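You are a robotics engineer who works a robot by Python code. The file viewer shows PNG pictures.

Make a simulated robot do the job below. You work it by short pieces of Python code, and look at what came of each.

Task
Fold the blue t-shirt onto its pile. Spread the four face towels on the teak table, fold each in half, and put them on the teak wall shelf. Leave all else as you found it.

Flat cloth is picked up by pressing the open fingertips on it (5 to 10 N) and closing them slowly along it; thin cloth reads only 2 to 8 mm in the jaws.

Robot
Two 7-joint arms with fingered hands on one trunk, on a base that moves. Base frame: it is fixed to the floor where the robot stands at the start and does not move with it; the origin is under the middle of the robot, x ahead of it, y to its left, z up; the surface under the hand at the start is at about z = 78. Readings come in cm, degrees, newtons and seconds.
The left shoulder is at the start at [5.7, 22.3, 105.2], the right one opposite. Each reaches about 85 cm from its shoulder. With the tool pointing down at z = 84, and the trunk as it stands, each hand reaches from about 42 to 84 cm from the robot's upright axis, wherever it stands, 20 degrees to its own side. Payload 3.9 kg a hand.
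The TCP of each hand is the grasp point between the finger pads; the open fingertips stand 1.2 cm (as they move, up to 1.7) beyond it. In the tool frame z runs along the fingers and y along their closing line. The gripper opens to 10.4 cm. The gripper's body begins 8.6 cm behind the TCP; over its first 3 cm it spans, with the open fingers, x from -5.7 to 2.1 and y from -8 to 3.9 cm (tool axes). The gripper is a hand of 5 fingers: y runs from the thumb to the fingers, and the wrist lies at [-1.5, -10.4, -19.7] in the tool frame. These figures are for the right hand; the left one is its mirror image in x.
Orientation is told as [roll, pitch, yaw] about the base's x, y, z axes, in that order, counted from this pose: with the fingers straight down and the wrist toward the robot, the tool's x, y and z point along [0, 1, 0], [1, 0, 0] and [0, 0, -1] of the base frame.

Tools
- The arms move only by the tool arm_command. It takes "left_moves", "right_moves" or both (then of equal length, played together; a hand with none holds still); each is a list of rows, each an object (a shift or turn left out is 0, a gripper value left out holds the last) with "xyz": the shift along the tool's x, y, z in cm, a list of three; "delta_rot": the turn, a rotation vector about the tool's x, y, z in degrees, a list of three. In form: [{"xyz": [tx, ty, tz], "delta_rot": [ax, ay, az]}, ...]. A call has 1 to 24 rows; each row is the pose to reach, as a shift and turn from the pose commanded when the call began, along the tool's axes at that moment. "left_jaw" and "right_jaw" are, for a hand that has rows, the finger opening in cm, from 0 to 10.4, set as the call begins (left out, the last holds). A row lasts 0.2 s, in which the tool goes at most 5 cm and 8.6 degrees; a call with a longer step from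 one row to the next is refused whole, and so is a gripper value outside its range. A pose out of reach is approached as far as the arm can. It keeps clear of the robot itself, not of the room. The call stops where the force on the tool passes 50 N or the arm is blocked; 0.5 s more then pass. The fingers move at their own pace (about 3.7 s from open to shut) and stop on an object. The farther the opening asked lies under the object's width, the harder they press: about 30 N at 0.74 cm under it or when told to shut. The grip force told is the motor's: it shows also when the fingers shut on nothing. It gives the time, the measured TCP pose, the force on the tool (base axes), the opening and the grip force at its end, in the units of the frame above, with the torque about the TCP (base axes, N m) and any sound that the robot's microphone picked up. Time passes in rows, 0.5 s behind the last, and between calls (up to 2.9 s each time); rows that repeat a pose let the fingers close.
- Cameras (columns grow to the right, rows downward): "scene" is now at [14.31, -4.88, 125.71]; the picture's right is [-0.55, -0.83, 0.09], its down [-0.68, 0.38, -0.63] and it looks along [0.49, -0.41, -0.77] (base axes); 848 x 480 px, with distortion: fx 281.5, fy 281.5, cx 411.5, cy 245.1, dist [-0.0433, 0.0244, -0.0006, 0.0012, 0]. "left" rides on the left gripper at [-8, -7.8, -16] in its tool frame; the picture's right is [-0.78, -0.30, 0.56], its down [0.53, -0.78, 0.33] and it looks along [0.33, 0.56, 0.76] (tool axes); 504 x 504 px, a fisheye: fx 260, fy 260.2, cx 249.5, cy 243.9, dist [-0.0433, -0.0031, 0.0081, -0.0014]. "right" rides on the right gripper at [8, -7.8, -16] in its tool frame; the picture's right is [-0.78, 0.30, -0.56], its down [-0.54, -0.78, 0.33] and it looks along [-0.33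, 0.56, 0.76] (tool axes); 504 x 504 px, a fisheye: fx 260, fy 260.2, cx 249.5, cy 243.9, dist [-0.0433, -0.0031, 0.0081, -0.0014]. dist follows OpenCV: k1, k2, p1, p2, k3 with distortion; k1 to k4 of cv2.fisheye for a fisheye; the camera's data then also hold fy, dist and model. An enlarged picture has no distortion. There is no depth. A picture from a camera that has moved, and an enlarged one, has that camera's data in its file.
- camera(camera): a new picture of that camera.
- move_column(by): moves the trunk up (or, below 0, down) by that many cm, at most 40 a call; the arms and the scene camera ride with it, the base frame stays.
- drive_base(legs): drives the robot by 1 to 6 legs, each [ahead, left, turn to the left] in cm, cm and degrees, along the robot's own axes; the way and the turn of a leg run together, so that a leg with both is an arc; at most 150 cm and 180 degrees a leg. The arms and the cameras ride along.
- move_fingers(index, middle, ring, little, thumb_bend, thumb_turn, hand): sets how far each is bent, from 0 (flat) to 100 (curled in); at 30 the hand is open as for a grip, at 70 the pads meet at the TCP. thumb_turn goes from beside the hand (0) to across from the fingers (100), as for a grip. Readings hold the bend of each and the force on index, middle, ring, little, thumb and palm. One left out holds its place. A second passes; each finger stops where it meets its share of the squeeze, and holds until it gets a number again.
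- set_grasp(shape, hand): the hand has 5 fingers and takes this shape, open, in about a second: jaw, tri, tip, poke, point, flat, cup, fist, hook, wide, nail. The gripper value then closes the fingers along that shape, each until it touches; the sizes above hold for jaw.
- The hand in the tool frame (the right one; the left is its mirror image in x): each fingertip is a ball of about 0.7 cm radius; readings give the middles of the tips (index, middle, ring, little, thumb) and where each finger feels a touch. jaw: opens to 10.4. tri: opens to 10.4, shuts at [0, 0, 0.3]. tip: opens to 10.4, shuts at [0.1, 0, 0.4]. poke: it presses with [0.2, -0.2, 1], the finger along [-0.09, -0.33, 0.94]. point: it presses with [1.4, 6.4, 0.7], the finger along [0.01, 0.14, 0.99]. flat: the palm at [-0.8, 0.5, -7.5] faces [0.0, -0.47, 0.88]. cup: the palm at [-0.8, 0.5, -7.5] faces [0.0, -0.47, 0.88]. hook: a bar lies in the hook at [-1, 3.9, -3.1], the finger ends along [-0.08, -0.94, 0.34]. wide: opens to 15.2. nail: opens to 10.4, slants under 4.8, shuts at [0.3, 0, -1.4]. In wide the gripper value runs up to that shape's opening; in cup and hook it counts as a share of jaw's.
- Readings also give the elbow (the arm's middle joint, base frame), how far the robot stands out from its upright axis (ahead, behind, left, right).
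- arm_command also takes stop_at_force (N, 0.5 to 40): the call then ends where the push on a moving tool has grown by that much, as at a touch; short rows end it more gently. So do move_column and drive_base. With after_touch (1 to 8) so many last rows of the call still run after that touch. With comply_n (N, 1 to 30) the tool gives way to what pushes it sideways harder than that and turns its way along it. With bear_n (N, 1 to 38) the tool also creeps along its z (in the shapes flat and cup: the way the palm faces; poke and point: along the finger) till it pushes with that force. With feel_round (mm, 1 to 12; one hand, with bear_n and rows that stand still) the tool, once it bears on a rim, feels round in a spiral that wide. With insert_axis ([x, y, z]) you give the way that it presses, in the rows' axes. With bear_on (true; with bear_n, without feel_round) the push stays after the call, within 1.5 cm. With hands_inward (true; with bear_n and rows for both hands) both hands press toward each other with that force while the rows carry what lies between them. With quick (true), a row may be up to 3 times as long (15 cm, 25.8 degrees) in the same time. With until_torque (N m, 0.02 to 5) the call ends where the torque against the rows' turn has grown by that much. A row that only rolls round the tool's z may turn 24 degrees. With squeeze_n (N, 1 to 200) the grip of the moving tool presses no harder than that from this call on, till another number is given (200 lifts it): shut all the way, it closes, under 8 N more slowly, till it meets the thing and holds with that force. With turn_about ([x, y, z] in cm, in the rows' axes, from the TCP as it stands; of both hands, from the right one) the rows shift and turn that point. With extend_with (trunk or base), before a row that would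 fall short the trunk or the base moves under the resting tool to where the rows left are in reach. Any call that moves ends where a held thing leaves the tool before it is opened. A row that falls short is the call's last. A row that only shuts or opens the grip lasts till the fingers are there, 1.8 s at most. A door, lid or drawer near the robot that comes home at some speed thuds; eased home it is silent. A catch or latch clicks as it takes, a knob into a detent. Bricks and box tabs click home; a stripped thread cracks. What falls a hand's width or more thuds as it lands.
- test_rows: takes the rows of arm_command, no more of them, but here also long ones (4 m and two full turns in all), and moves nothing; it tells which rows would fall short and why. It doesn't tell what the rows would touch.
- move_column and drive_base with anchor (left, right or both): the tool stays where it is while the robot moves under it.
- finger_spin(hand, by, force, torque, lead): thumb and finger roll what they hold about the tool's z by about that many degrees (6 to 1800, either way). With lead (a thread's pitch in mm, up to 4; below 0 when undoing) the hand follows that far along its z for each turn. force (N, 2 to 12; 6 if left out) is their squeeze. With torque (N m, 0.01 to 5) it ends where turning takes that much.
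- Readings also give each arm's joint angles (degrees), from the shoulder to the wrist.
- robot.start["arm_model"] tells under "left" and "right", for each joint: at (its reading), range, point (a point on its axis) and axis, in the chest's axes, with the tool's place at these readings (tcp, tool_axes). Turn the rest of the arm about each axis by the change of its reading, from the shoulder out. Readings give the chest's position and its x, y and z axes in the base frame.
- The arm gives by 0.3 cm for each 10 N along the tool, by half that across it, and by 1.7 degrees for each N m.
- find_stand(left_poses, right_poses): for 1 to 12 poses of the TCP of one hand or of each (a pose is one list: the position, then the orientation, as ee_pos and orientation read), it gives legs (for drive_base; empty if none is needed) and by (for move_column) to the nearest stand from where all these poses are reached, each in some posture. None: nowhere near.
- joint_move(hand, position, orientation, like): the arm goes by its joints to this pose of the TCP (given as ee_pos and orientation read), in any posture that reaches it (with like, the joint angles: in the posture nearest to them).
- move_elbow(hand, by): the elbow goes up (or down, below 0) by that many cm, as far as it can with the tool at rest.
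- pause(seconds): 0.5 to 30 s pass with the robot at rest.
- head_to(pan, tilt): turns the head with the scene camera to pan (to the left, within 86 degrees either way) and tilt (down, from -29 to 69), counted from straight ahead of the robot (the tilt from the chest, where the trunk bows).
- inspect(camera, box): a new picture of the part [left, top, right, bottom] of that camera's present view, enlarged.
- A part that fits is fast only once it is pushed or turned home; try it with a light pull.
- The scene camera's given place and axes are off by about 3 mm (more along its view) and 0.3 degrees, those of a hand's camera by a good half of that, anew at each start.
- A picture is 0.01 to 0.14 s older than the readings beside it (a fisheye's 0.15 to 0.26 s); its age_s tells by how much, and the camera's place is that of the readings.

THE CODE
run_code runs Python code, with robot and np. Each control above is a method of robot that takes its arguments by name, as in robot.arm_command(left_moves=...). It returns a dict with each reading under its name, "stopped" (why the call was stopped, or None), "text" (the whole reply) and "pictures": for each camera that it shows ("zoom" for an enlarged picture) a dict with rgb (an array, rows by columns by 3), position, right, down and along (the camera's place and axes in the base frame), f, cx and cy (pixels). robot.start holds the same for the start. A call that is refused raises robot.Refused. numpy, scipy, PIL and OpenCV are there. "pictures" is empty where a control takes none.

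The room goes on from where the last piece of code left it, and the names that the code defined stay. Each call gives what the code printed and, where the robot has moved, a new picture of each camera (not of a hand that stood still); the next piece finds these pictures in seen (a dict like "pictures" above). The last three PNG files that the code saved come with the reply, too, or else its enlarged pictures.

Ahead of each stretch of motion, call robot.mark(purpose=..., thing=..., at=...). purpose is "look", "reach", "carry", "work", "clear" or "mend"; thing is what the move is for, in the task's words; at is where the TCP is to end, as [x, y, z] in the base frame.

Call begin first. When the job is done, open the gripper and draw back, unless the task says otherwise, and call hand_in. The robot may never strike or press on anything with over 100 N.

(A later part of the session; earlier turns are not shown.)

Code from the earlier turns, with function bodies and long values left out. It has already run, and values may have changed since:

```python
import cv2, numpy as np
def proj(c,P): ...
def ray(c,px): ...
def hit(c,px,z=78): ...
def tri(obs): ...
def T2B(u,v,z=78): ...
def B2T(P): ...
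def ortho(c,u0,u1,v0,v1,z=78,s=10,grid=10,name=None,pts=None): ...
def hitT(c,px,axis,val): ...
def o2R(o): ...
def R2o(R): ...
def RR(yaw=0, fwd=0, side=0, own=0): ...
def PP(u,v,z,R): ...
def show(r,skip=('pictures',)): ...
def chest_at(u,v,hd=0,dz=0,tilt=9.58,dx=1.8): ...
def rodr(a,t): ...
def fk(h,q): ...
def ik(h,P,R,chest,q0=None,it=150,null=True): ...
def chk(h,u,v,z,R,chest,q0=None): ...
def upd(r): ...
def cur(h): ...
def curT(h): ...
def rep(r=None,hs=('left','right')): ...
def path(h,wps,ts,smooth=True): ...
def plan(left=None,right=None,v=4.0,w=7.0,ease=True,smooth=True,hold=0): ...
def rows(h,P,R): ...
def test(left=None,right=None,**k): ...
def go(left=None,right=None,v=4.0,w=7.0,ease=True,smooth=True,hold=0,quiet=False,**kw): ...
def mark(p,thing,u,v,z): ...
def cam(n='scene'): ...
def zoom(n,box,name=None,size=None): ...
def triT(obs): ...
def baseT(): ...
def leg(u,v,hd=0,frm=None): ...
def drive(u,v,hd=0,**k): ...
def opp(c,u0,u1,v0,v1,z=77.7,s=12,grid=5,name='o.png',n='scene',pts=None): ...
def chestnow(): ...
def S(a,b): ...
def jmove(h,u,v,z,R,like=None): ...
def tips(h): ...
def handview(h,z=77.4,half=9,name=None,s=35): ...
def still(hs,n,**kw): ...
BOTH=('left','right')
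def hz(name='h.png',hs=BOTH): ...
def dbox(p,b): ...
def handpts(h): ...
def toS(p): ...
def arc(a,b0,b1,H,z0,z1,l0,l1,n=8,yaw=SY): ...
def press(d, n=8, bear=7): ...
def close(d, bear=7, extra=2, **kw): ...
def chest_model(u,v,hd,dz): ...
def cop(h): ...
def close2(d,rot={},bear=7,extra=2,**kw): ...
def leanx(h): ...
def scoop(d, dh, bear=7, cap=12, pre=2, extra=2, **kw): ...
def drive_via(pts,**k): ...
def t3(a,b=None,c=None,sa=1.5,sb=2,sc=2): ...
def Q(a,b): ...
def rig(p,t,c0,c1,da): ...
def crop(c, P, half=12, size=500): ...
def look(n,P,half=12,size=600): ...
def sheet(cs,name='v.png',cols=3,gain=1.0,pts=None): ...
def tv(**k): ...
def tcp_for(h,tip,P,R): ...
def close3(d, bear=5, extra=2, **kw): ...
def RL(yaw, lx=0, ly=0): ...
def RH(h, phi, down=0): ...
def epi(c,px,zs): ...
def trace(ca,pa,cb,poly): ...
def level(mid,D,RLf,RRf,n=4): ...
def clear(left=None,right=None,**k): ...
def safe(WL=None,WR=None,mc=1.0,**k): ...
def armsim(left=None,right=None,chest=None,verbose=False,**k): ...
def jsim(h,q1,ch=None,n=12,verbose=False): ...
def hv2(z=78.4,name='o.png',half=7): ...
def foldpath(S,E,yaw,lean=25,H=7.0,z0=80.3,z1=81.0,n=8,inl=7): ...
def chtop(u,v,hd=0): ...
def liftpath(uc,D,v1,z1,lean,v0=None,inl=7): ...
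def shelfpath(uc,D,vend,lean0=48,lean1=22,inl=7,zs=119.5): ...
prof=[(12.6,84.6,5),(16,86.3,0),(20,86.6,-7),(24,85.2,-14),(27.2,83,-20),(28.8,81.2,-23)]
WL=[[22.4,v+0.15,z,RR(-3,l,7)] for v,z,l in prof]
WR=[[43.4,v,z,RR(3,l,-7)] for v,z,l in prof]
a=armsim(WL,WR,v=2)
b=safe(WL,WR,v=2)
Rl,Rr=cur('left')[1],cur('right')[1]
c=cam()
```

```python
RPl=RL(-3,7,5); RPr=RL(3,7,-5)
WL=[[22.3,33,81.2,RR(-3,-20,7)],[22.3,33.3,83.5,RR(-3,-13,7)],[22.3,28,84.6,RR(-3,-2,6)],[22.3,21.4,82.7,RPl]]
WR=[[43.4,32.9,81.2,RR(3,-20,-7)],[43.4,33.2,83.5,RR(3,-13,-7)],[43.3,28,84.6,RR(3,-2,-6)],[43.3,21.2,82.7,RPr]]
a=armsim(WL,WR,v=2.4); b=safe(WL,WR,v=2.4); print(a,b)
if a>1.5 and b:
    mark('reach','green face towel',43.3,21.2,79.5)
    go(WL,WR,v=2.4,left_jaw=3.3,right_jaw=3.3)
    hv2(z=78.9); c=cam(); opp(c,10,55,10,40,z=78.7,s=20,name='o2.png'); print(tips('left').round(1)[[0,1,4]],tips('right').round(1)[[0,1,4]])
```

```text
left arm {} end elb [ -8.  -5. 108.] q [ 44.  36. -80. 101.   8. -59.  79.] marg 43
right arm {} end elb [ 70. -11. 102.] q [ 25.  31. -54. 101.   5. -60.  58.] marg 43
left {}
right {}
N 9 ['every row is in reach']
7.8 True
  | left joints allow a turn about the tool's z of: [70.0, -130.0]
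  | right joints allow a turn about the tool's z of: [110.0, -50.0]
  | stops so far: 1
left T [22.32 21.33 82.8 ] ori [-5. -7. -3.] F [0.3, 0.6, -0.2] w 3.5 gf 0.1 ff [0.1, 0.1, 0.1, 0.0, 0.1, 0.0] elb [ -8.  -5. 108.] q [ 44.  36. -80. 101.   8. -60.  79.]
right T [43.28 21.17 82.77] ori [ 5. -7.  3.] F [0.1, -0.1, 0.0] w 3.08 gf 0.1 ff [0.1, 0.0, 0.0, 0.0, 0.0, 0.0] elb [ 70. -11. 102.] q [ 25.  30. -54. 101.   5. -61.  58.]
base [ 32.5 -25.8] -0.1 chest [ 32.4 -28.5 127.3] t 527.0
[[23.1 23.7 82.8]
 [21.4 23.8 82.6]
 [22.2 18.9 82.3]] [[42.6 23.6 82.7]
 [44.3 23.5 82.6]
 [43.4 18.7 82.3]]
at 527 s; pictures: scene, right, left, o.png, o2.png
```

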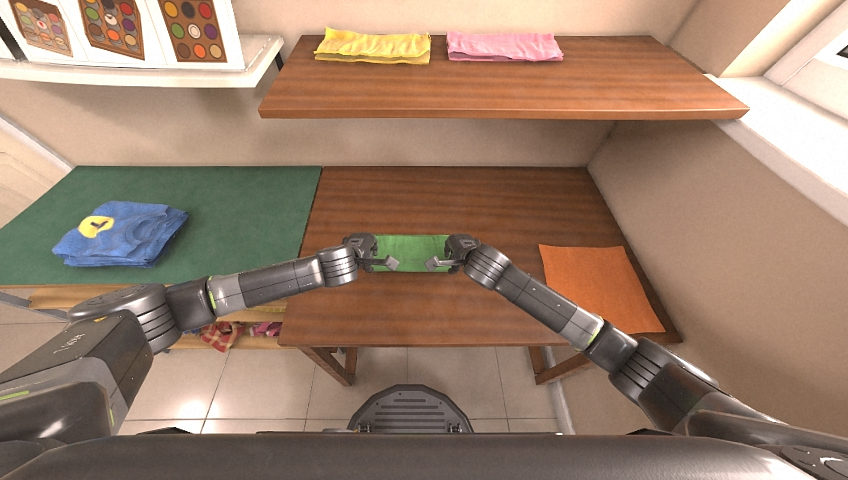

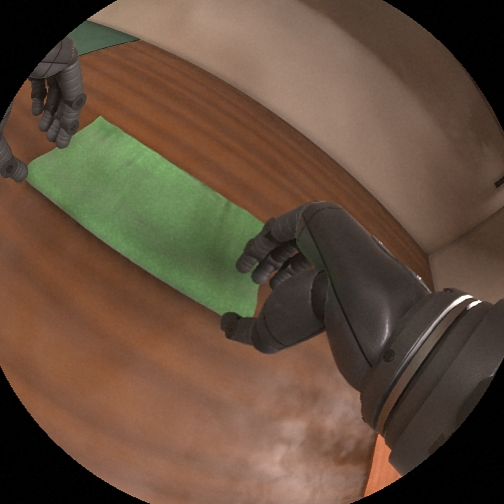

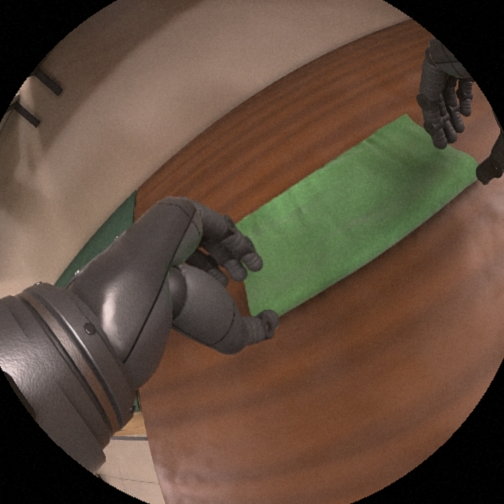

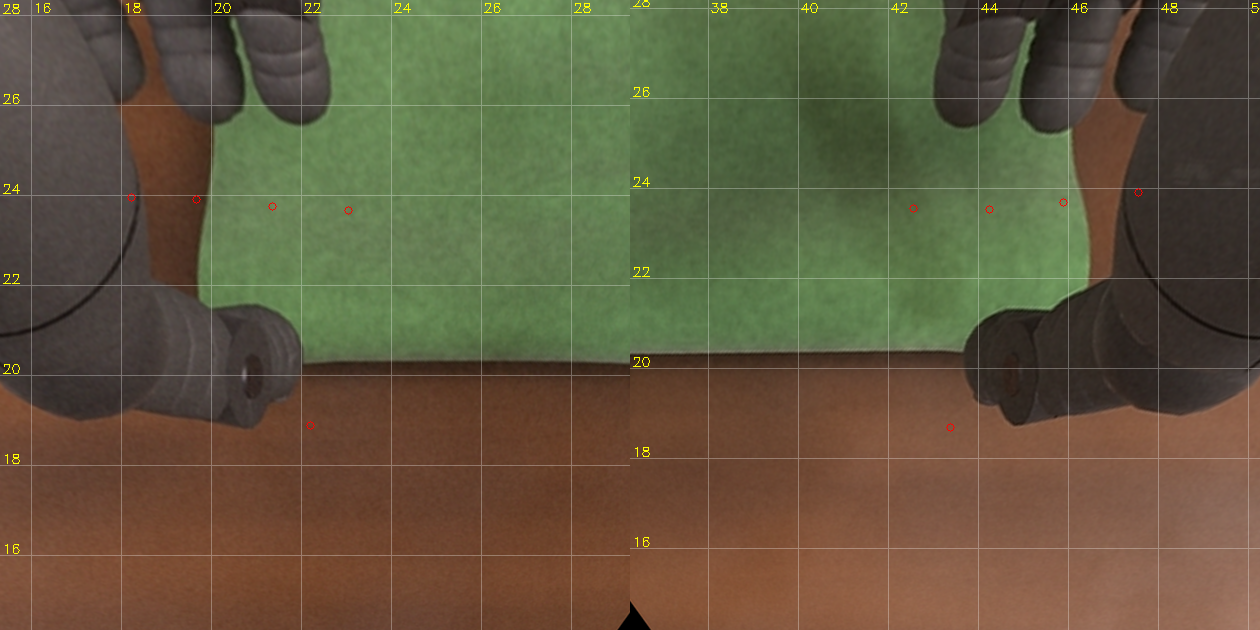

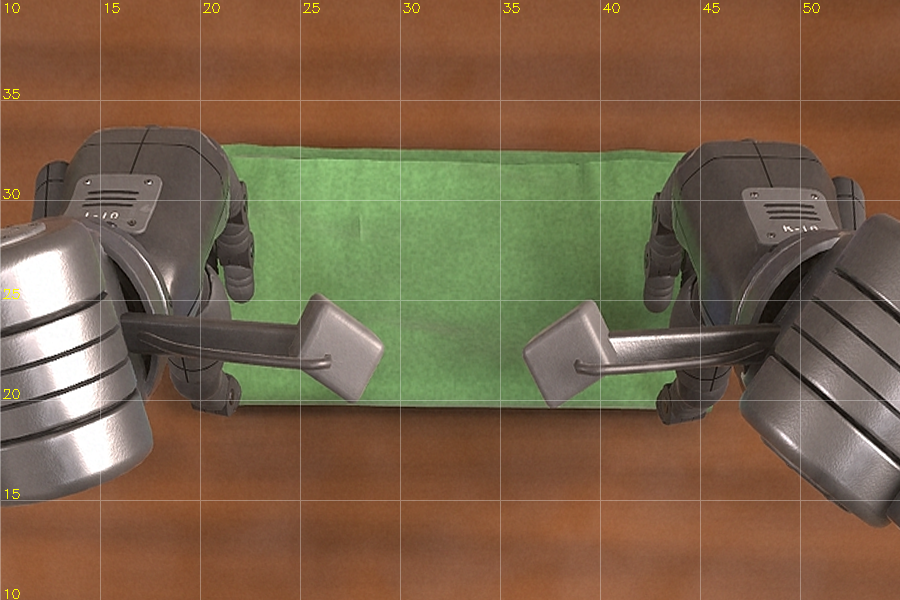

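```python
print(leanx('left'),leanx('right'))
go([[22.3,21.7,80.6,RPl]],[[43.4,21.85,80.6,RPr]],v=2,quiet=True)
press({'left':[0,0],'right':[0,0]},7,7)
scoop({'left':1,'right':1},{'left':-0.4,'right':-0.4},cap=10,pre=0)
hz('h2.png')
D=np.linalg.norm(curT('left')-curT('right')); print(D)
WL,WR=liftpath(30,D-0.15,22,131.5,45)
WL[0][3]=RR(-3,10,6); WR[0][3]=RR(3,10,-6)
a=armsim(WL,WR,v=3.2); b=safe(WL,WR,v=3.2)
if a>2 and b:
    mark('carry','green face towel',34.8,43,122.8)
    r=go(WL[:2],WR[:2],v=2.5)
hz('h.png')
```

```text
-6.700000000000001 -6.700000000000001
  | left joints allow a turn about the tool's z of: [350.0, -160.0]
  | right joints allow a turn about the tool's z of: [110.0, -50.0]
  | stops so far: 1
left T [22.46 21.84 79.48] ori [-5. -7. -3.] F [-0.8, 2.4, 7.3] w 3.08 gf 0.0 ff [0.1, 0.0, 0.0, 0.0, 5.4, 0.0] elb [ -6.  -6. 106.] q [ 41.  34. -80.  94.   5. -55.  80.]
right T [43.28 21.96 79.65] ori [ 5. -7.  3.] F [-1.7, -1.0, 7.7] w 3.31 gf 0.2 ff [0.0, 0.0, 0.0, 0.1, 4.6, 0.0] elb [ 69. -12. 101.] q [ 24.  28. -54.  94.   3. -55.  58.]
base [ 32.5 -25.8] -0.1 chest [ 32.4 -28.7 127.3] t 529.8
  | left joints allow a turn about the tool's z of: [340.0, -160.0]
  | right joints allow a turn about the tool's z of: [110.0, -50.0]
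  | stops so far: 1
left T [22.49 23.46 79.47] ori [ -5. -10.  -3.] F [-0.2, 0.8, 5.1] w 0.16 gf 30.2 ff [0.0, 0.0, 0.1, 0.0, 0.1, 0.0] elb [ -6.  -6. 106.] q [ 41.  33. -79.  92.   1. -53.  81.]
right T [43.08 23.69 79.74] ori [  5. -10.   3.] F [0.2, 0.0, 6.7] w 0.07 gf 29.7 ff [0.0, 0.1, 0.0, 0.0, 0.1, 0.1] elb [ 68. -11. 100.] q [ 24.  27. -53.  92.  -0. -52.  58.]
base [ 32.5 -25.8] -0.1 chest [ 32.4 -28.7 127.3] t 531.9
20.588914492998413
left arm {} end elb [-10.   1. 124.] q [ 80.  40. -54. 134.  22. -96.  69.] marg 10
right arm {} end elb [ 62.   4. 115.] q [  64.   16.  -38.  131.    3. -105.   46.] marg 10
left {}
right {}
N 19 ['every row is in reach']
  | left joints allow a turn about the tool's z of: [80.0, -70.0]
  | right joints allow a turn about the tool's z of: [80.0, -250.0]
  | stops so far: 1
left T [20.82 22.62 93.22] ori [ -6. -18.  -1.] F [-0.1, 0.4, -0.5] w 0.0 gf 30.2 ff [0.0, 0.1, 0.0, 0.1, 0.0, 0.1] elb [-10.  -6. 110.] q [ 46.  43. -74. 116.   3. -67.  80.]
right T [41.56 22.71 93.13] ori [  6. -18.   1.] F [-0.2, 0.4, 0.0] w 0.0 gf 30.4 ff [0.1, 0.1, 0.0, 0.0, 0.0, 0.0] elb [ 69. -10. 102.] q [ 27.  29. -50. 114.  -2. -70.  59.]
base [ 32.5 -25.8] -0.1 chest [ 32.4 -28.5 127.2] t 534.2
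at 535 s; pictures: scene, right, left, h2.png, h.png
```

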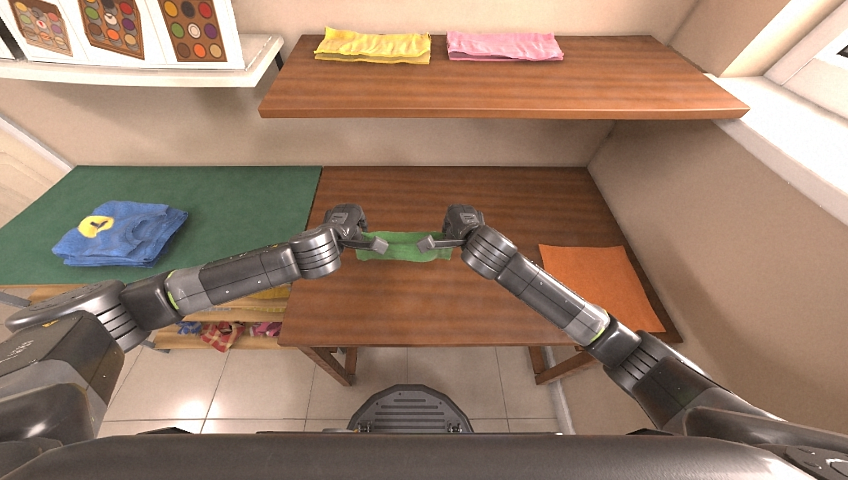

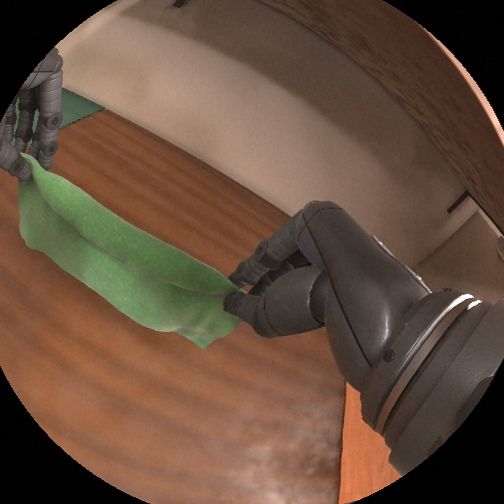

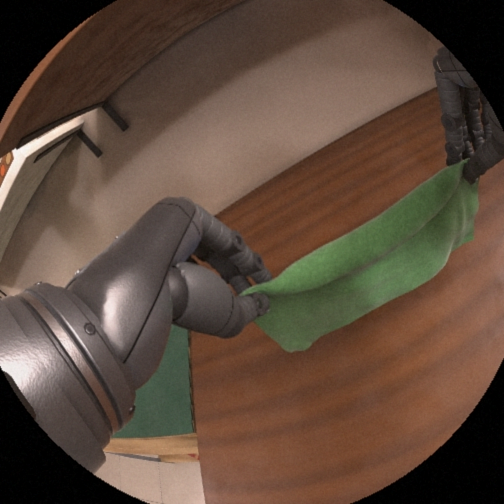

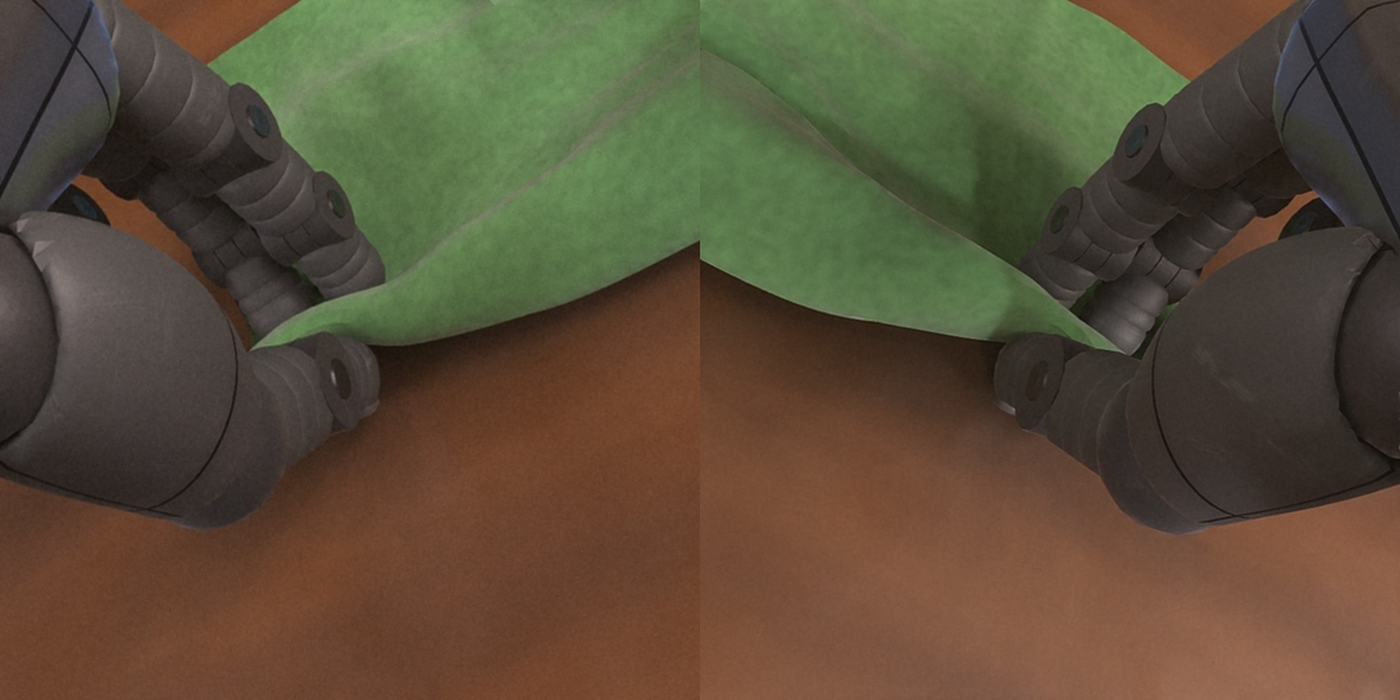

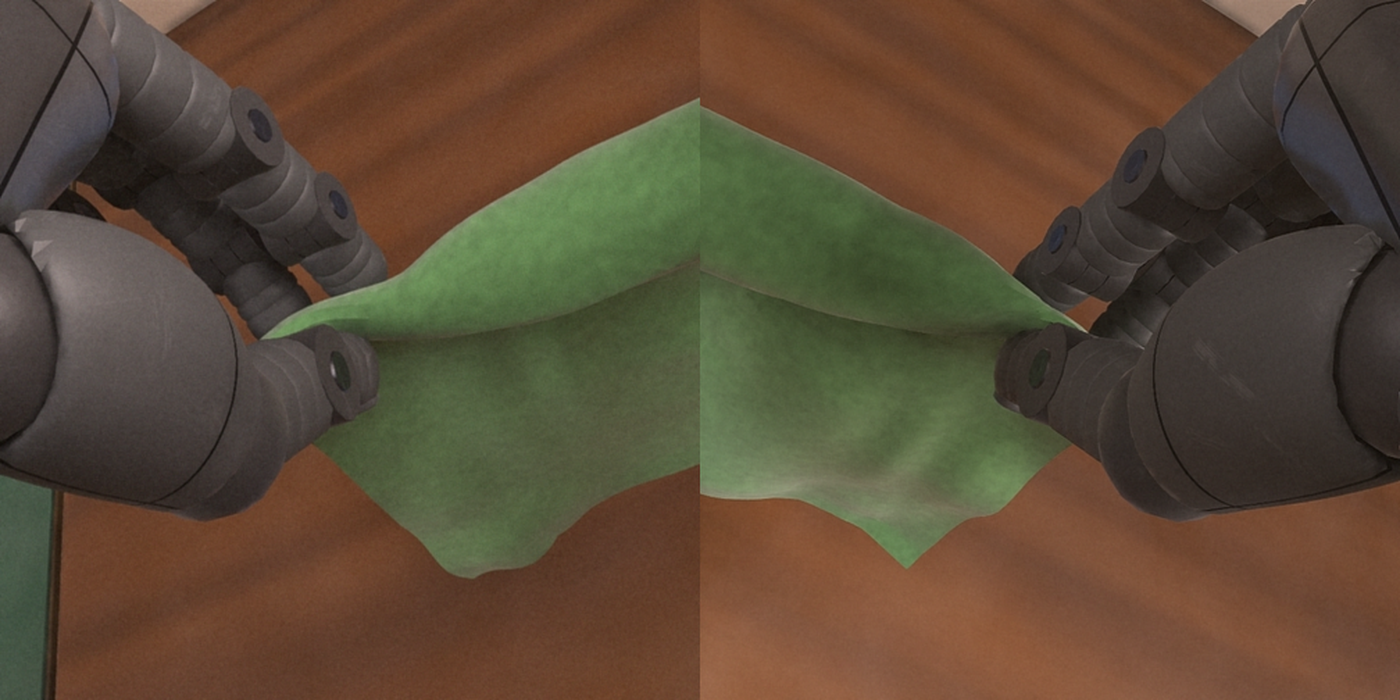

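```python
import inspect as _i
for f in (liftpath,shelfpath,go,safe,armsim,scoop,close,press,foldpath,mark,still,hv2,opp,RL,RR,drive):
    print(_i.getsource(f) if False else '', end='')
print(curT('left'),curT('right'))
for w in WL: print(np.round(w[:3],1))
PL,PR=shelfpath(24.5,20.4,43,45,22,119.7)
for a,b in zip(PL,PR): print(np.round(a[:3],1),np.round(b[:3],1))
print(armsim(WL[2:]+PL,WR[2:]+PR,v=3.4))
```

```text
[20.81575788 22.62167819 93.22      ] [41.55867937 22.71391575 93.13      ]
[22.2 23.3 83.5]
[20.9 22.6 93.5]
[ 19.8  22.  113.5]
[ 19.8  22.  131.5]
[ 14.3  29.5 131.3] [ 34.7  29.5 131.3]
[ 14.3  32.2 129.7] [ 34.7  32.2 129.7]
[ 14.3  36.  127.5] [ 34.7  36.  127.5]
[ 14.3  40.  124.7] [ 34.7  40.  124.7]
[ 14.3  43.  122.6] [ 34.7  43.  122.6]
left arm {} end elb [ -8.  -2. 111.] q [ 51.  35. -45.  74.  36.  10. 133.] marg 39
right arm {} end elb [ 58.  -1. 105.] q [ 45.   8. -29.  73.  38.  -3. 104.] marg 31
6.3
at 535 s; pictures: none, as the robot has not moved
```

```python
mark('carry','green face towel',24.5,43,122.6)
print(safe(WL[2:],WR[2:],v=3.4))
r=go(WL[2:],WR[2:],v=3.4)
print(curT('left'),curT('right'))
```

```text
left {}
right {}
N 13 ['every row is in reach']
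True
  | left joints allow a turn about the tool's z of: [250.0, -20.0]
  | right joints allow a turn about the tool's z of: [40.0, -260.0]
  | stops so far: 1
left T [ 19.73  21.91 131.44] ori [ -7. -45.   3.] F [0.5, 1.3, -1.0] w 0.0 gf 29.5 ff [0.0, 0.1, 0.0, 0.0, 0.0, 0.0] elb [-10.   1. 124.] q [ 79.  41. -53. 135.  22. -95.  69.]
right T [ 40.37  21.87 131.43] ori [  7. -45.  -3.] F [0.0, 0.1, -0.2] w 0.0 gf 30.1 ff [0.0, 0.1, 0.1, 0.1, 0.0, 0.1] elb [ 62.   4. 114.] q [  63.   15.  -37.  132.    2. -106.   46.]
base [ 32.5 -25.8] -0.1 chest [ 32.4 -28.5 127.3] t 540.4
[ 19.72737982  21.90982623 131.44      ] [ 40.37268913  21.87372104 131.43      ]
at 541 s; pictures: scene, right, left
```

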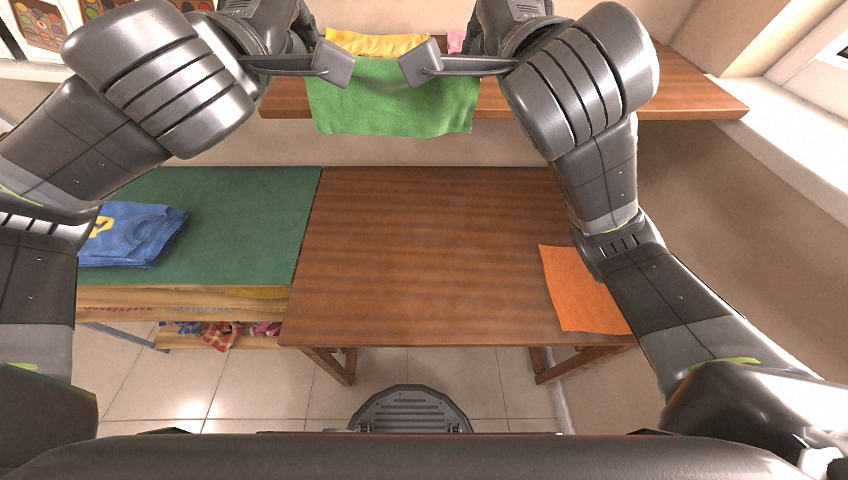

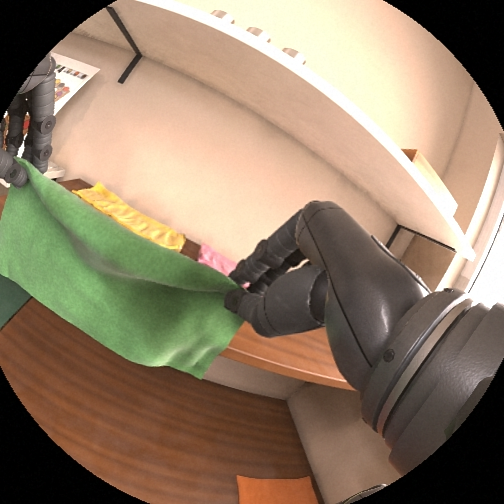

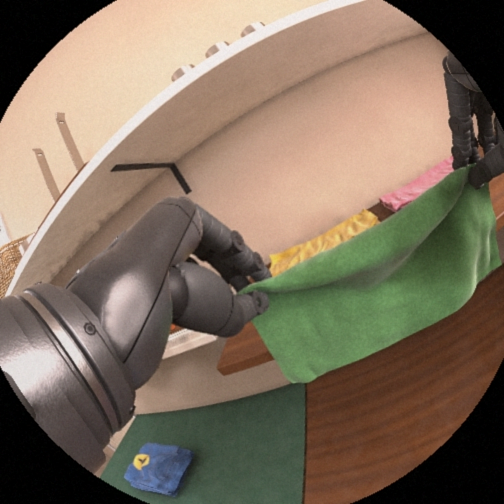

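```python
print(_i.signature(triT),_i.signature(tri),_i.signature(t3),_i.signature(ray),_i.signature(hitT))
sc,cl,cr=seen['scene'],seen['left'],seen['right']
try:
    print(triT([sc,cl],[(320,134),(292,381)]))
except Exception as e: print(e)
try:
    print(triT((sc,(320,134)),(cl,(292,381))))
except Exception as e: print(e)
```

```text
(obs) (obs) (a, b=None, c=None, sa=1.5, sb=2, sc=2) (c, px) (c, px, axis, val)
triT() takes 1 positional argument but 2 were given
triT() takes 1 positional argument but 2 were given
at 541 s; pictures: none, as the robot has not moved
```

```python
print(triT([(sc,(320,134)),(cl,(292,381))]))
print(triT([(sc,(471,132)),(cr,(203,378))]))
print(triT([(sc,(471,132)),(cl,(499,263))]))
hz('h.png')
```

```text
(array([ 16.2,  25.2, 118.2]), array([1. , 1.5]))
(array([ 43. ,  24.5, 119.1]), array([1.4, 2. ]))
(array([ 42.8,  24.1, 119.3]), array([0.8, 1.2]))
at 541 s; pictures: h.png
```

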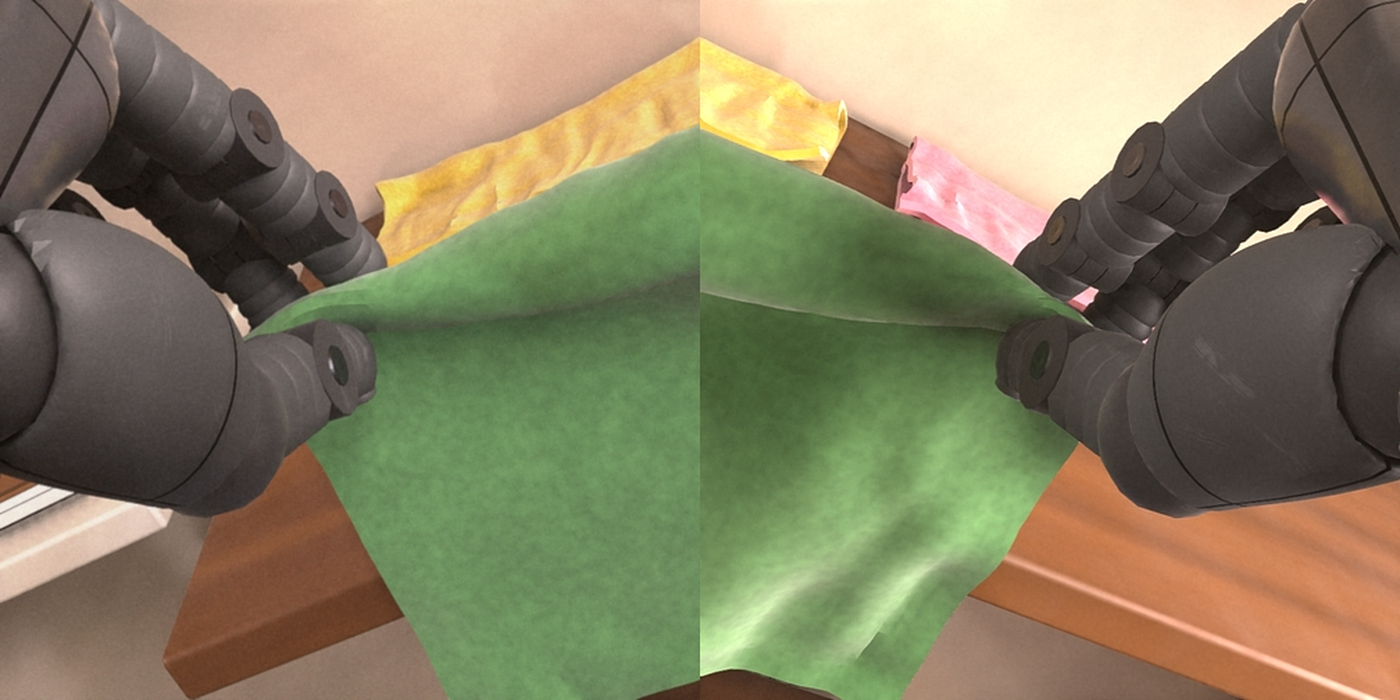

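```python
def pair(uc,D,pts,inl=7):
    L=[[uc_-D/2,v,z,RR(-3,l,inl)] for (uc_,v,z,l) in [(p[3] if len(p)>3 else uc,p[0],p[1],p[2]) for p in pts]]
    R=[[uc_+D/2,v,z,RR(3,l,-inl)] for (uc_,v,z,l) in [(p[3] if len(p)>3 else uc,p[0],p[1],p[2]) for p in pts]]
    return L,R
AL,AR=pair(24.5,20.5,[(24,134.2,45,28.8),(31,134.8,44,26),(38,134.6,42,24.5),(42.3,134.0,40)])
BL,BR=pair(24.5,20.5,[(41.8,132.8,40),(40,131.2,39),(37.3,128.4,37),(35,125.2,35),(33.5,122.4,33)])
print(armsim(AL+BL,AR+BR,v=3.0)); print(safe(AL+BL,AR+BR,v=3.0))
```

```text
left arm {} end elb [-12.  -1. 120.] q [ 71.  45. -54. 111.  28. -71.  58.] marg 33
right arm {} end elb [ 58.   4. 113.] q [ 61.   9. -42. 103.   3. -87.  46.] marg 28
13.9
left {}
right {}
N 15 ['every row is in reach']
True
at 541 s; pictures: scene
```

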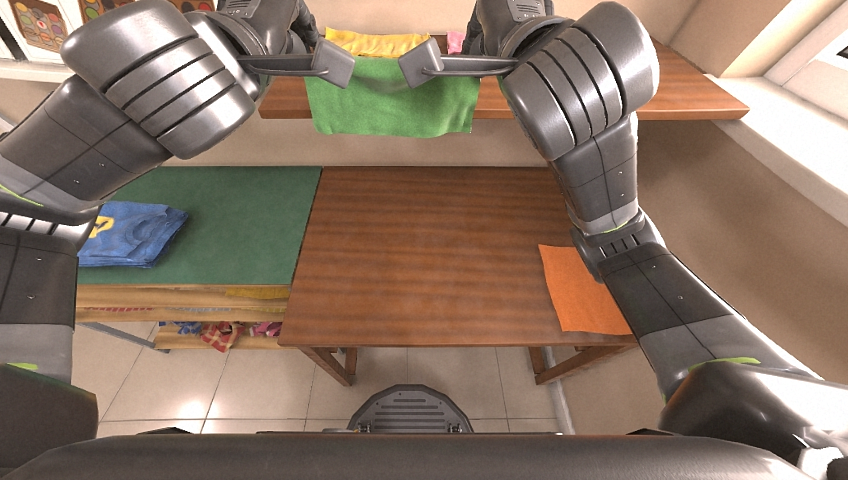

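```python
mark('carry','green face towel',24.5,33.5,122.4)
r=go(AL,AR,v=2.6)
hz('h.png')
```

```text
| left joints allow a turn about the tool's z of: [100.0, -110.0]
  | right joints allow a turn about the tool's z of: [80.0, -100.0]
  | stops so far: 1
left T [ 14.11  42.28 134.12] ori [ -7. -40.   2.] F [0.5, 1.5, -0.9] w 0.0 gf 30.2 ff [0.1, 0.0, 0.0, 0.0, 0.1, 0.0] elb [ -7.   4. 126.] q [ 84.  34. -52.  88.  30. -64.  47.]
right T [ 34.74  42.25 134.11] ori [  6. -40.  -2.] F [-0.2, 0.0, -0.1] w 0.0 gf 30.0 ff [0.0, 0.1, 0.1, 0.1, 0.1, 0.0] elb [ 57.   8. 123.] q [ 80.   6. -44.  79.   9. -74.  46.]
base [ 32.5 -25.8] -0.1 chest [ 32.3 -28.3 127.3] t 543.4
at 545 s; pictures: scene, right, left, h.png
```

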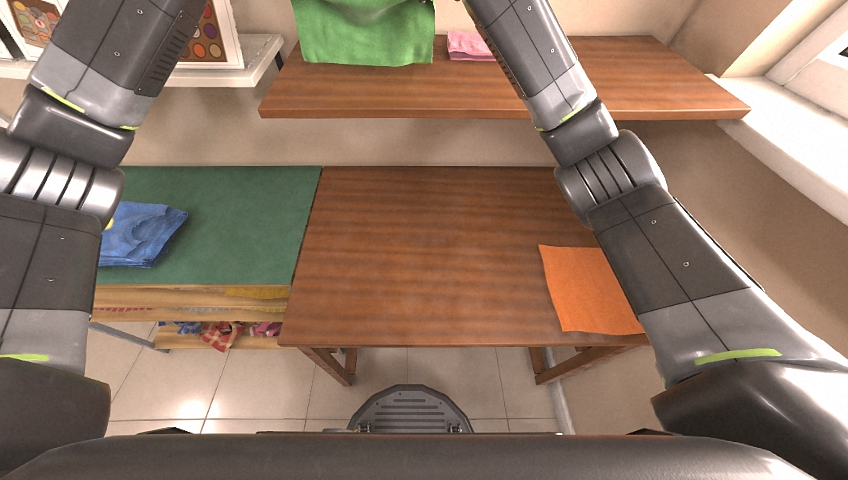

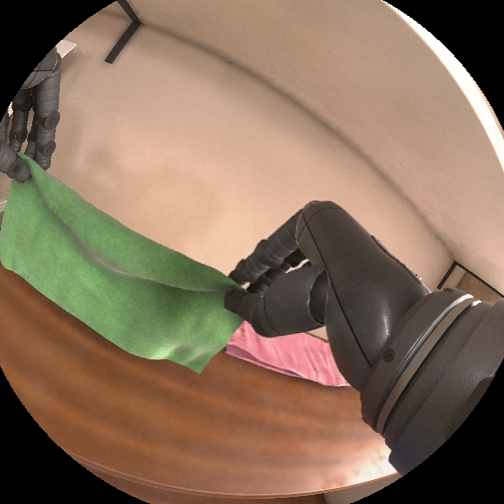

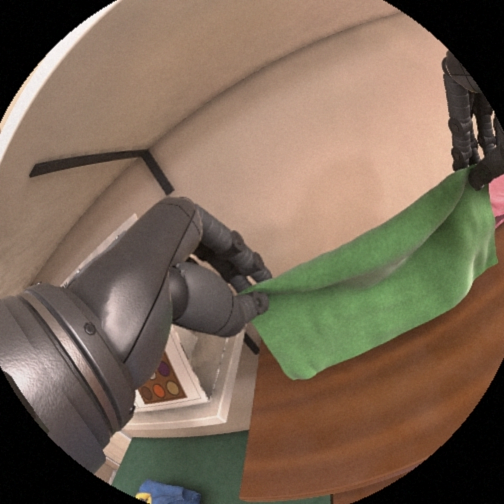

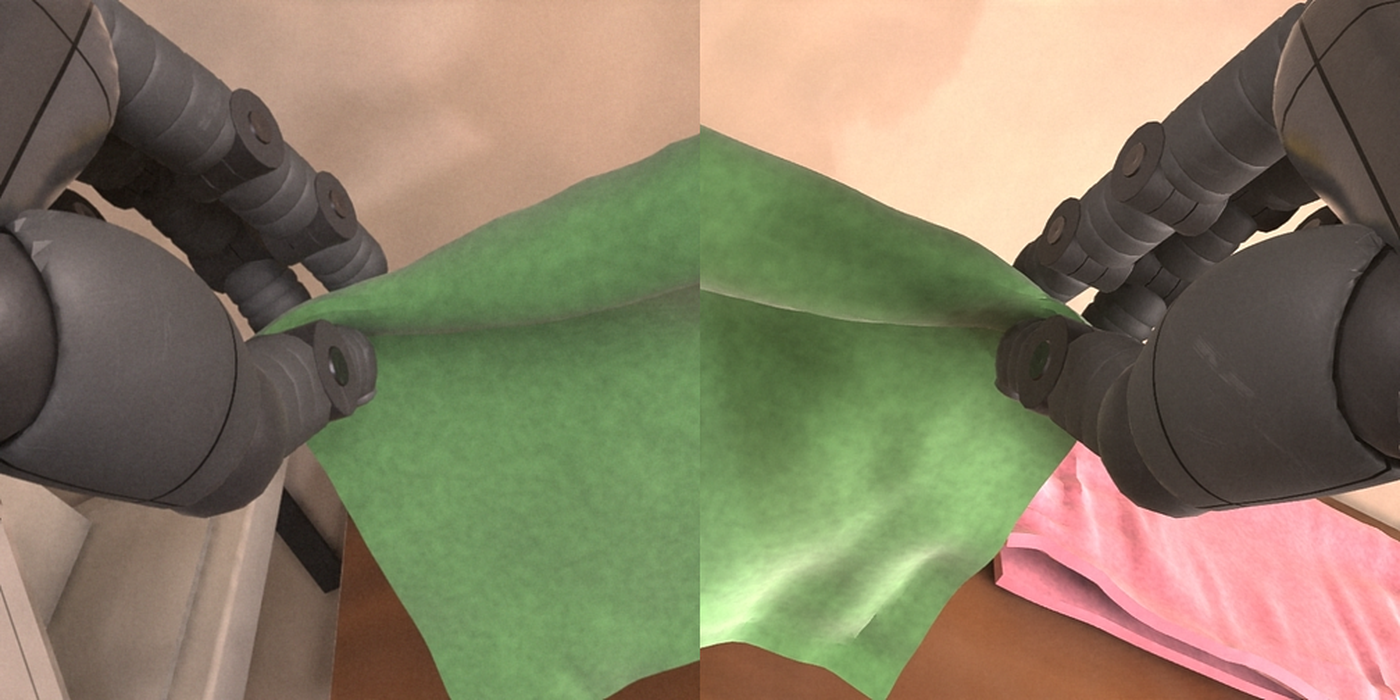

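```python
sc,cl,cr=seen['scene'],seen['left'],seen['right']
print(triT([(sc,(304,61)),(cl,(291,378))]))
print(triT([(sc,(432,62)),(cr,(201,373))]))
print(triT([(sc,(432,62)),(cl,(497,262))]))
print(tips('left')); print(tips('right'))
```

```text
(array([ 11.1,  43.2, 122.7]), array([0.8, 1.5]))
(array([ 36.9,  43.9, 122.3]), array([1.1, 2. ]))
(array([ 36.7,  43.5, 122.3]), array([0.3, 0.5]))
[[ 14.89843195  43.29214541 134.45712185]
 [ 13.0648254   43.34268117 134.19956964]
 [ 11.32342602  42.58573593 133.82989125]
 [  9.71494784  41.7579335  134.73798875]
 [ 13.97024468  41.84337336 133.38128361]]
[[ 33.97528944  43.33455405 134.20967238]
 [ 35.80741684  43.19147011 133.95484663]
 [ 37.46636956  42.49256425 133.77399728]
 [ 39.13311534  41.79567643 134.78097587]
 [ 34.3218816   41.73855909 133.40309072]]
at 545 s; pictures: none, as the robot has not moved
```

```python
BL,BR=pair(24.5,20.5,[(44.2,132.7,40),(43.3,131.4,40),(41.3,130.2,39),(38.4,127.9,37),(35.8,125.1,35),(33.9,122.3,33)])
ok=safe(BL,BR,v=2.0); print(armsim(BL,BR,v=2.0))
if ok:
    r=go(BL,BR,v=2.0)
    hz('h.png')
```

```text
left {}
right {}
N 10 ['every row is in reach']
left arm {} end elb [-12.  -1. 120.] q [ 70.  44. -53. 110.  28. -71.  58.] marg 34
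right arm {} end elb [ 60.   5. 115.] q [ 64.  13. -47. 102.   7. -86.  52.] marg 29
13.1
  | left joints allow a turn about the tool's z of: [210.0, -60.0]
  | right joints allow a turn about the tool's z of: [70.0, -210.0]
  | stops so far: 1
left T [ 14.18  33.84 122.31] ori [ -6. -33.   1.] F [0.3, 1.3, -0.8] w 0.0 gf 29.6 ff [0.0, 0.1, 0.0, 0.1, 0.1, 0.0] elb [-12.  -1. 120.] q [ 71.  45. -54. 110.  29. -71.  58.]
right T [ 34.74  33.96 122.29] ori [  6. -33.  -1.] F [-0.2, -0.1, 0.5] w 0.0 gf 29.8 ff [0.0, 0.0, 0.0, 0.1, 0.1, 0.0] elb [ 61.   5. 115.] q [ 65.  13. -47. 102.   7. -86.  52.]
base [ 32.5 -25.8] -0.1 chest [ 32.3 -28.4 127.3] t 548.0
at 548 s; pictures: scene, right, left, h.png
```

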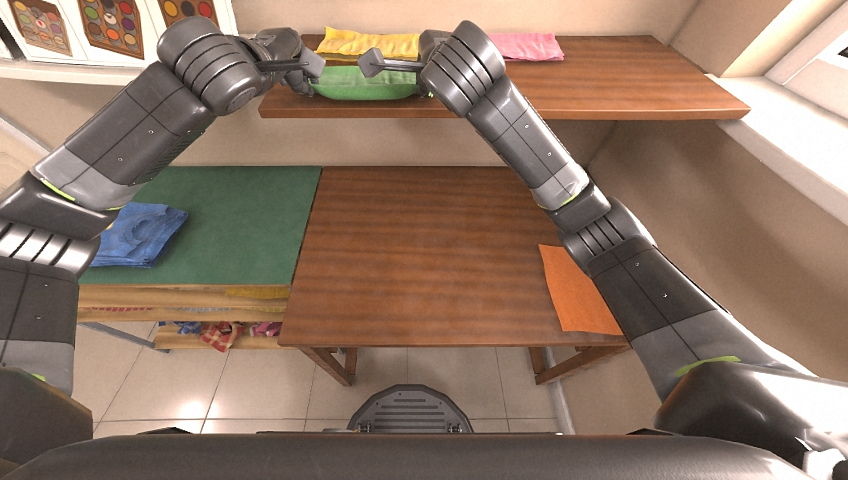

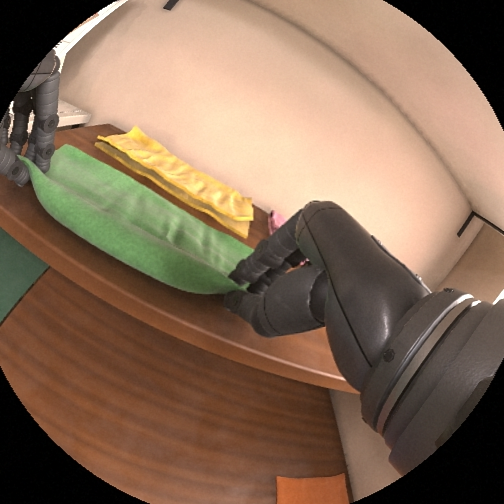

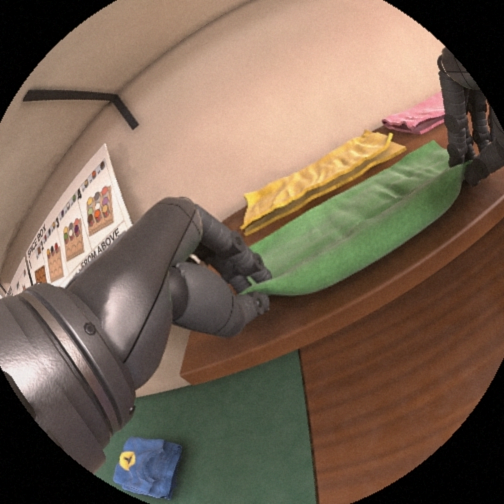

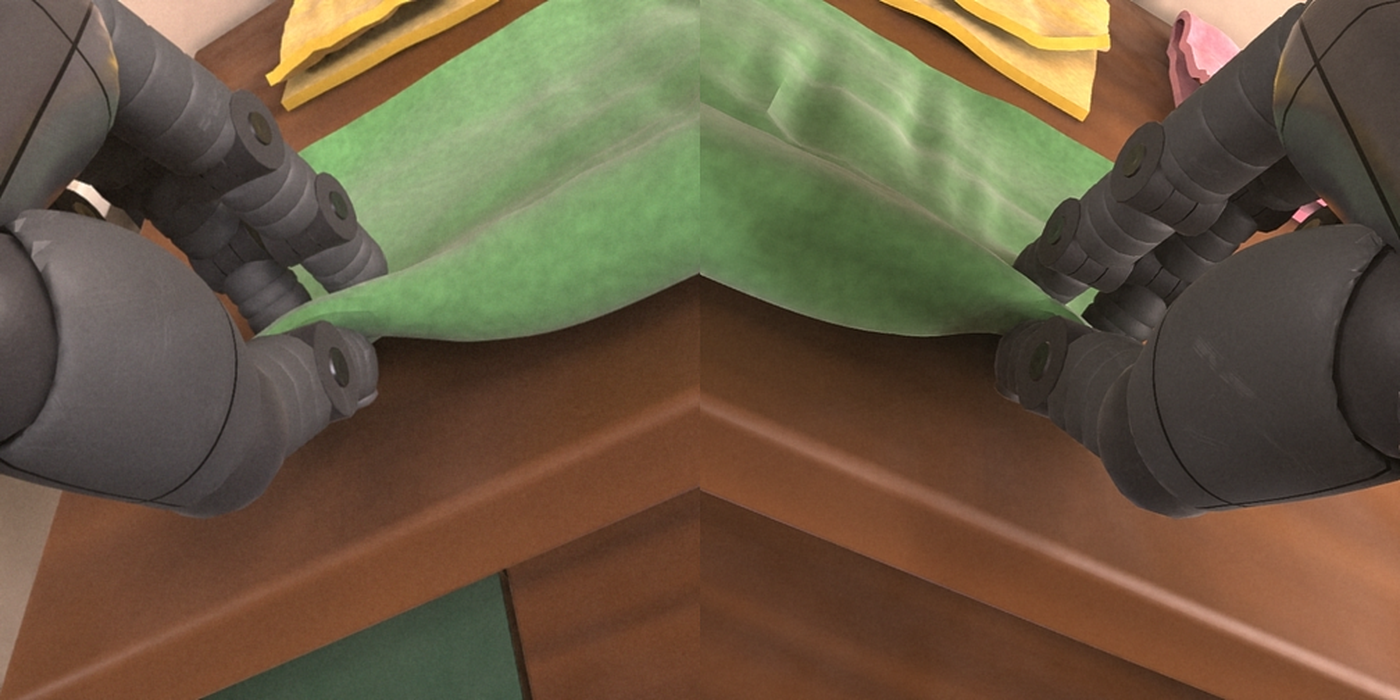

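```python
opp(seen['scene'],0,75,26,68,z=120.3,s=20,name='o.png')
sc,cl,cr=seen['scene'],seen['left'],seen['right']
for nm,c,px in [('L',cl,(433,141)),('L',cl,(380,260)),('L',cl,(310,294)),('R',cr,(66,145)),('R',cr,(100,250)),('R',cr,(190,292))]:
    print(nm,px,np.round(hitT(c,px,2,120.5),1))
print(tips('left')); print(tips('right'))
```

```text
L (433, 141) [ 39.3  45.3 120.5]
L (380, 260) [ 23.3  32.3 120.5]
L (310, 294) [ 17.8  32.8 120.5]
R (66, 145) [ 10.3  45.  120.5]
R (100, 250) [ 24.   32.5 120.5]
R (190, 292) [ 31.2  33.4 120.5]
[[ 14.96960303  34.8658107  122.46741385]
 [ 13.14810999  34.83370752 122.25567701]
 [ 11.39324184  34.15648938 121.99507503]
 [  9.77521865  33.4918481  123.01358027]
 [ 13.97847867  33.20985444 121.61913243]]
[[ 33.96267431  35.04102917 122.25700424]
 [ 35.75295579  34.79200427 121.95355932]
 [ 37.46047052  34.18679501 121.907568  ]
 [ 39.14045232  33.64073553 122.9832911 ]
 [ 34.32259096  33.35921911 121.65710846]]
at 548 s; pictures: o.png
```

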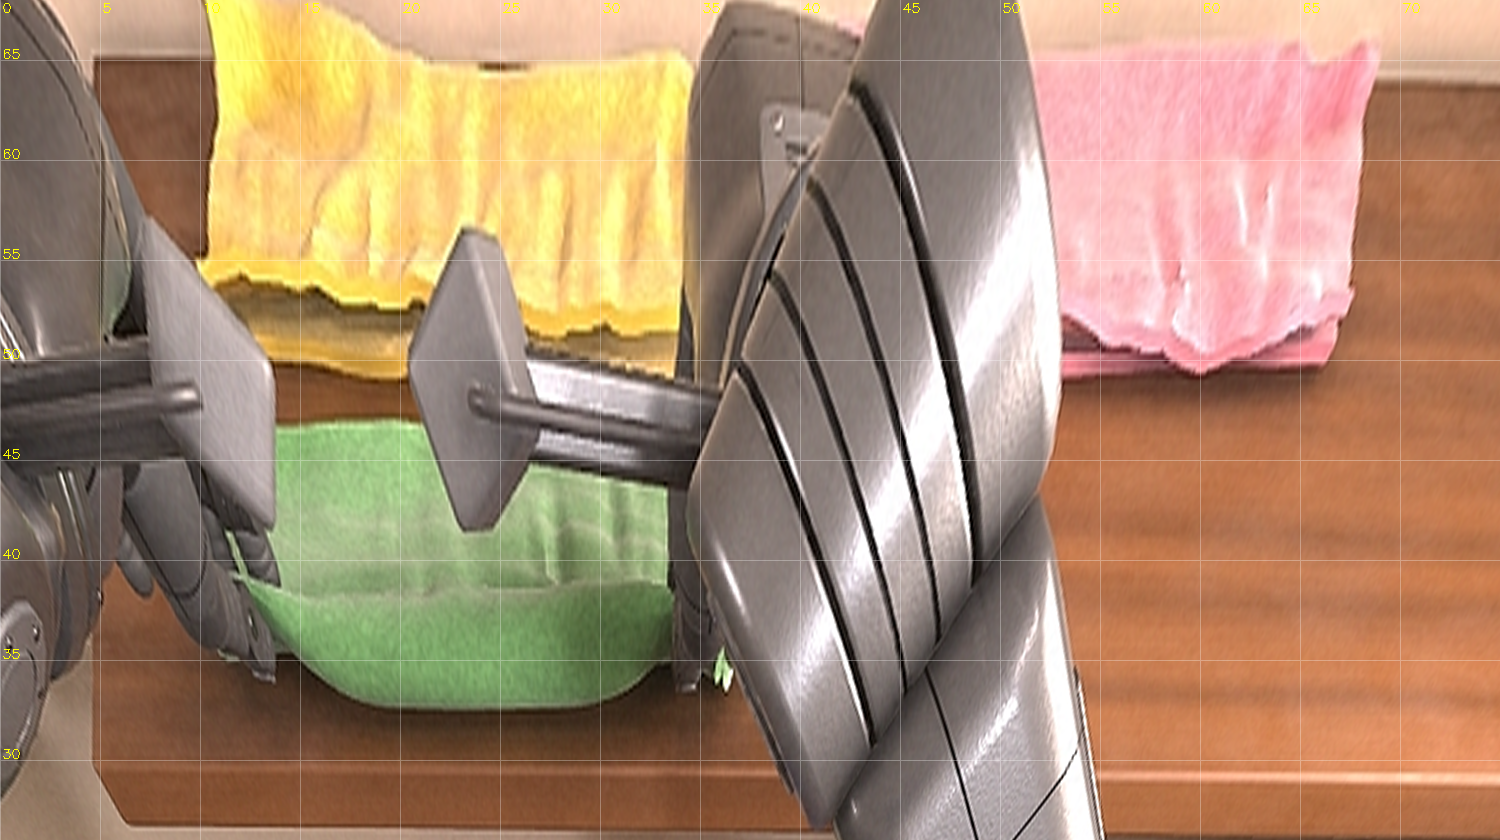

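```python
mark('clear','green face towel',24.5,25,127)
r=still(BOTH,3,left_jaw=2.8,right_jaw=2.8) if False else None
print(BOTH)
CL,CR=pair(24.5,20.5,[(33.2,122.5,33),(31.2,123.0,33),(28.5,124.8,33),(24.5,127.5,33)])
print(safe(CL,CR,v=1.5))
r=still(BOTH,3,left_jaw=2.8,right_jaw=2.8)
r=go(CL,CR,v=1.6)
opp(cam(),0,75,26,68,z=120.3,s=20,name='o.png')
```

```text
('left', 'right')
left {}
right {}
N 9 ['every row is in reach']
True
  | left joints allow a turn about the tool's z of: [210.0, -60.0]
  | right joints allow a turn about the tool's z of: [70.0, -210.0]
  | stops so far: 1
left T [ 14.17  33.79 122.34] ori [ -6. -33.   1.] F [0.2, 1.4, -0.8] w 2.97 gf 0.1 ff [0.0, 0.0, 0.0, 0.1, 0.1, 0.0] elb [-12.  -1. 120.] q [ 71.  45. -54. 110.  29. -71.  58.]
right T [ 34.72  33.9  122.45] ori [  6. -33.  -1.] F [-0.2, -0.1, 3.5] w 2.85 gf 0.1 ff [0.0, 0.0, 0.0, 0.1, 3.3, 0.0] elb [ 60.   5. 115.] q [ 65.  12. -47. 102.   7. -86.  52.]
base [ 32.5 -25.8] -0.1 chest [ 32.3 -28.5 127.3] t 549.4
  | left joints allow a turn about the tool's z of: [230.0, -100.0]
  | right joints allow a turn about the tool's z of: [20.0, -240.0]
  | stops so far: 1
left T [ 14.25  24.53 127.48] ori [ -7. -33.   1.] F [0.4, 1.5, -0.7] w 2.97 gf 0.1 ff [0.0, 0.0, 0.0, 0.0, 0.0, 0.1] elb [-14.  -3. 123.] q [ 75.  51. -49. 128.  37. -85.  63.]
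right T [ 34.84  24.54 127.3 ] ori [  7. -33.  -1.] F [0.2, -0.1, 0.1] w 2.9 gf 0.1 ff [0.1, 0.0, 0.1, 0.0, 0.0, 0.0] elb [ 61.   6. 118.] q [  70.   13.  -47.  119.   12. -106.   56.]
base [ 32.5 -25.8] -0.1 chest [ 32.3 -28.5 127.2] t 551.6
at 552 s; pictures: scene, right, left, o.png
```

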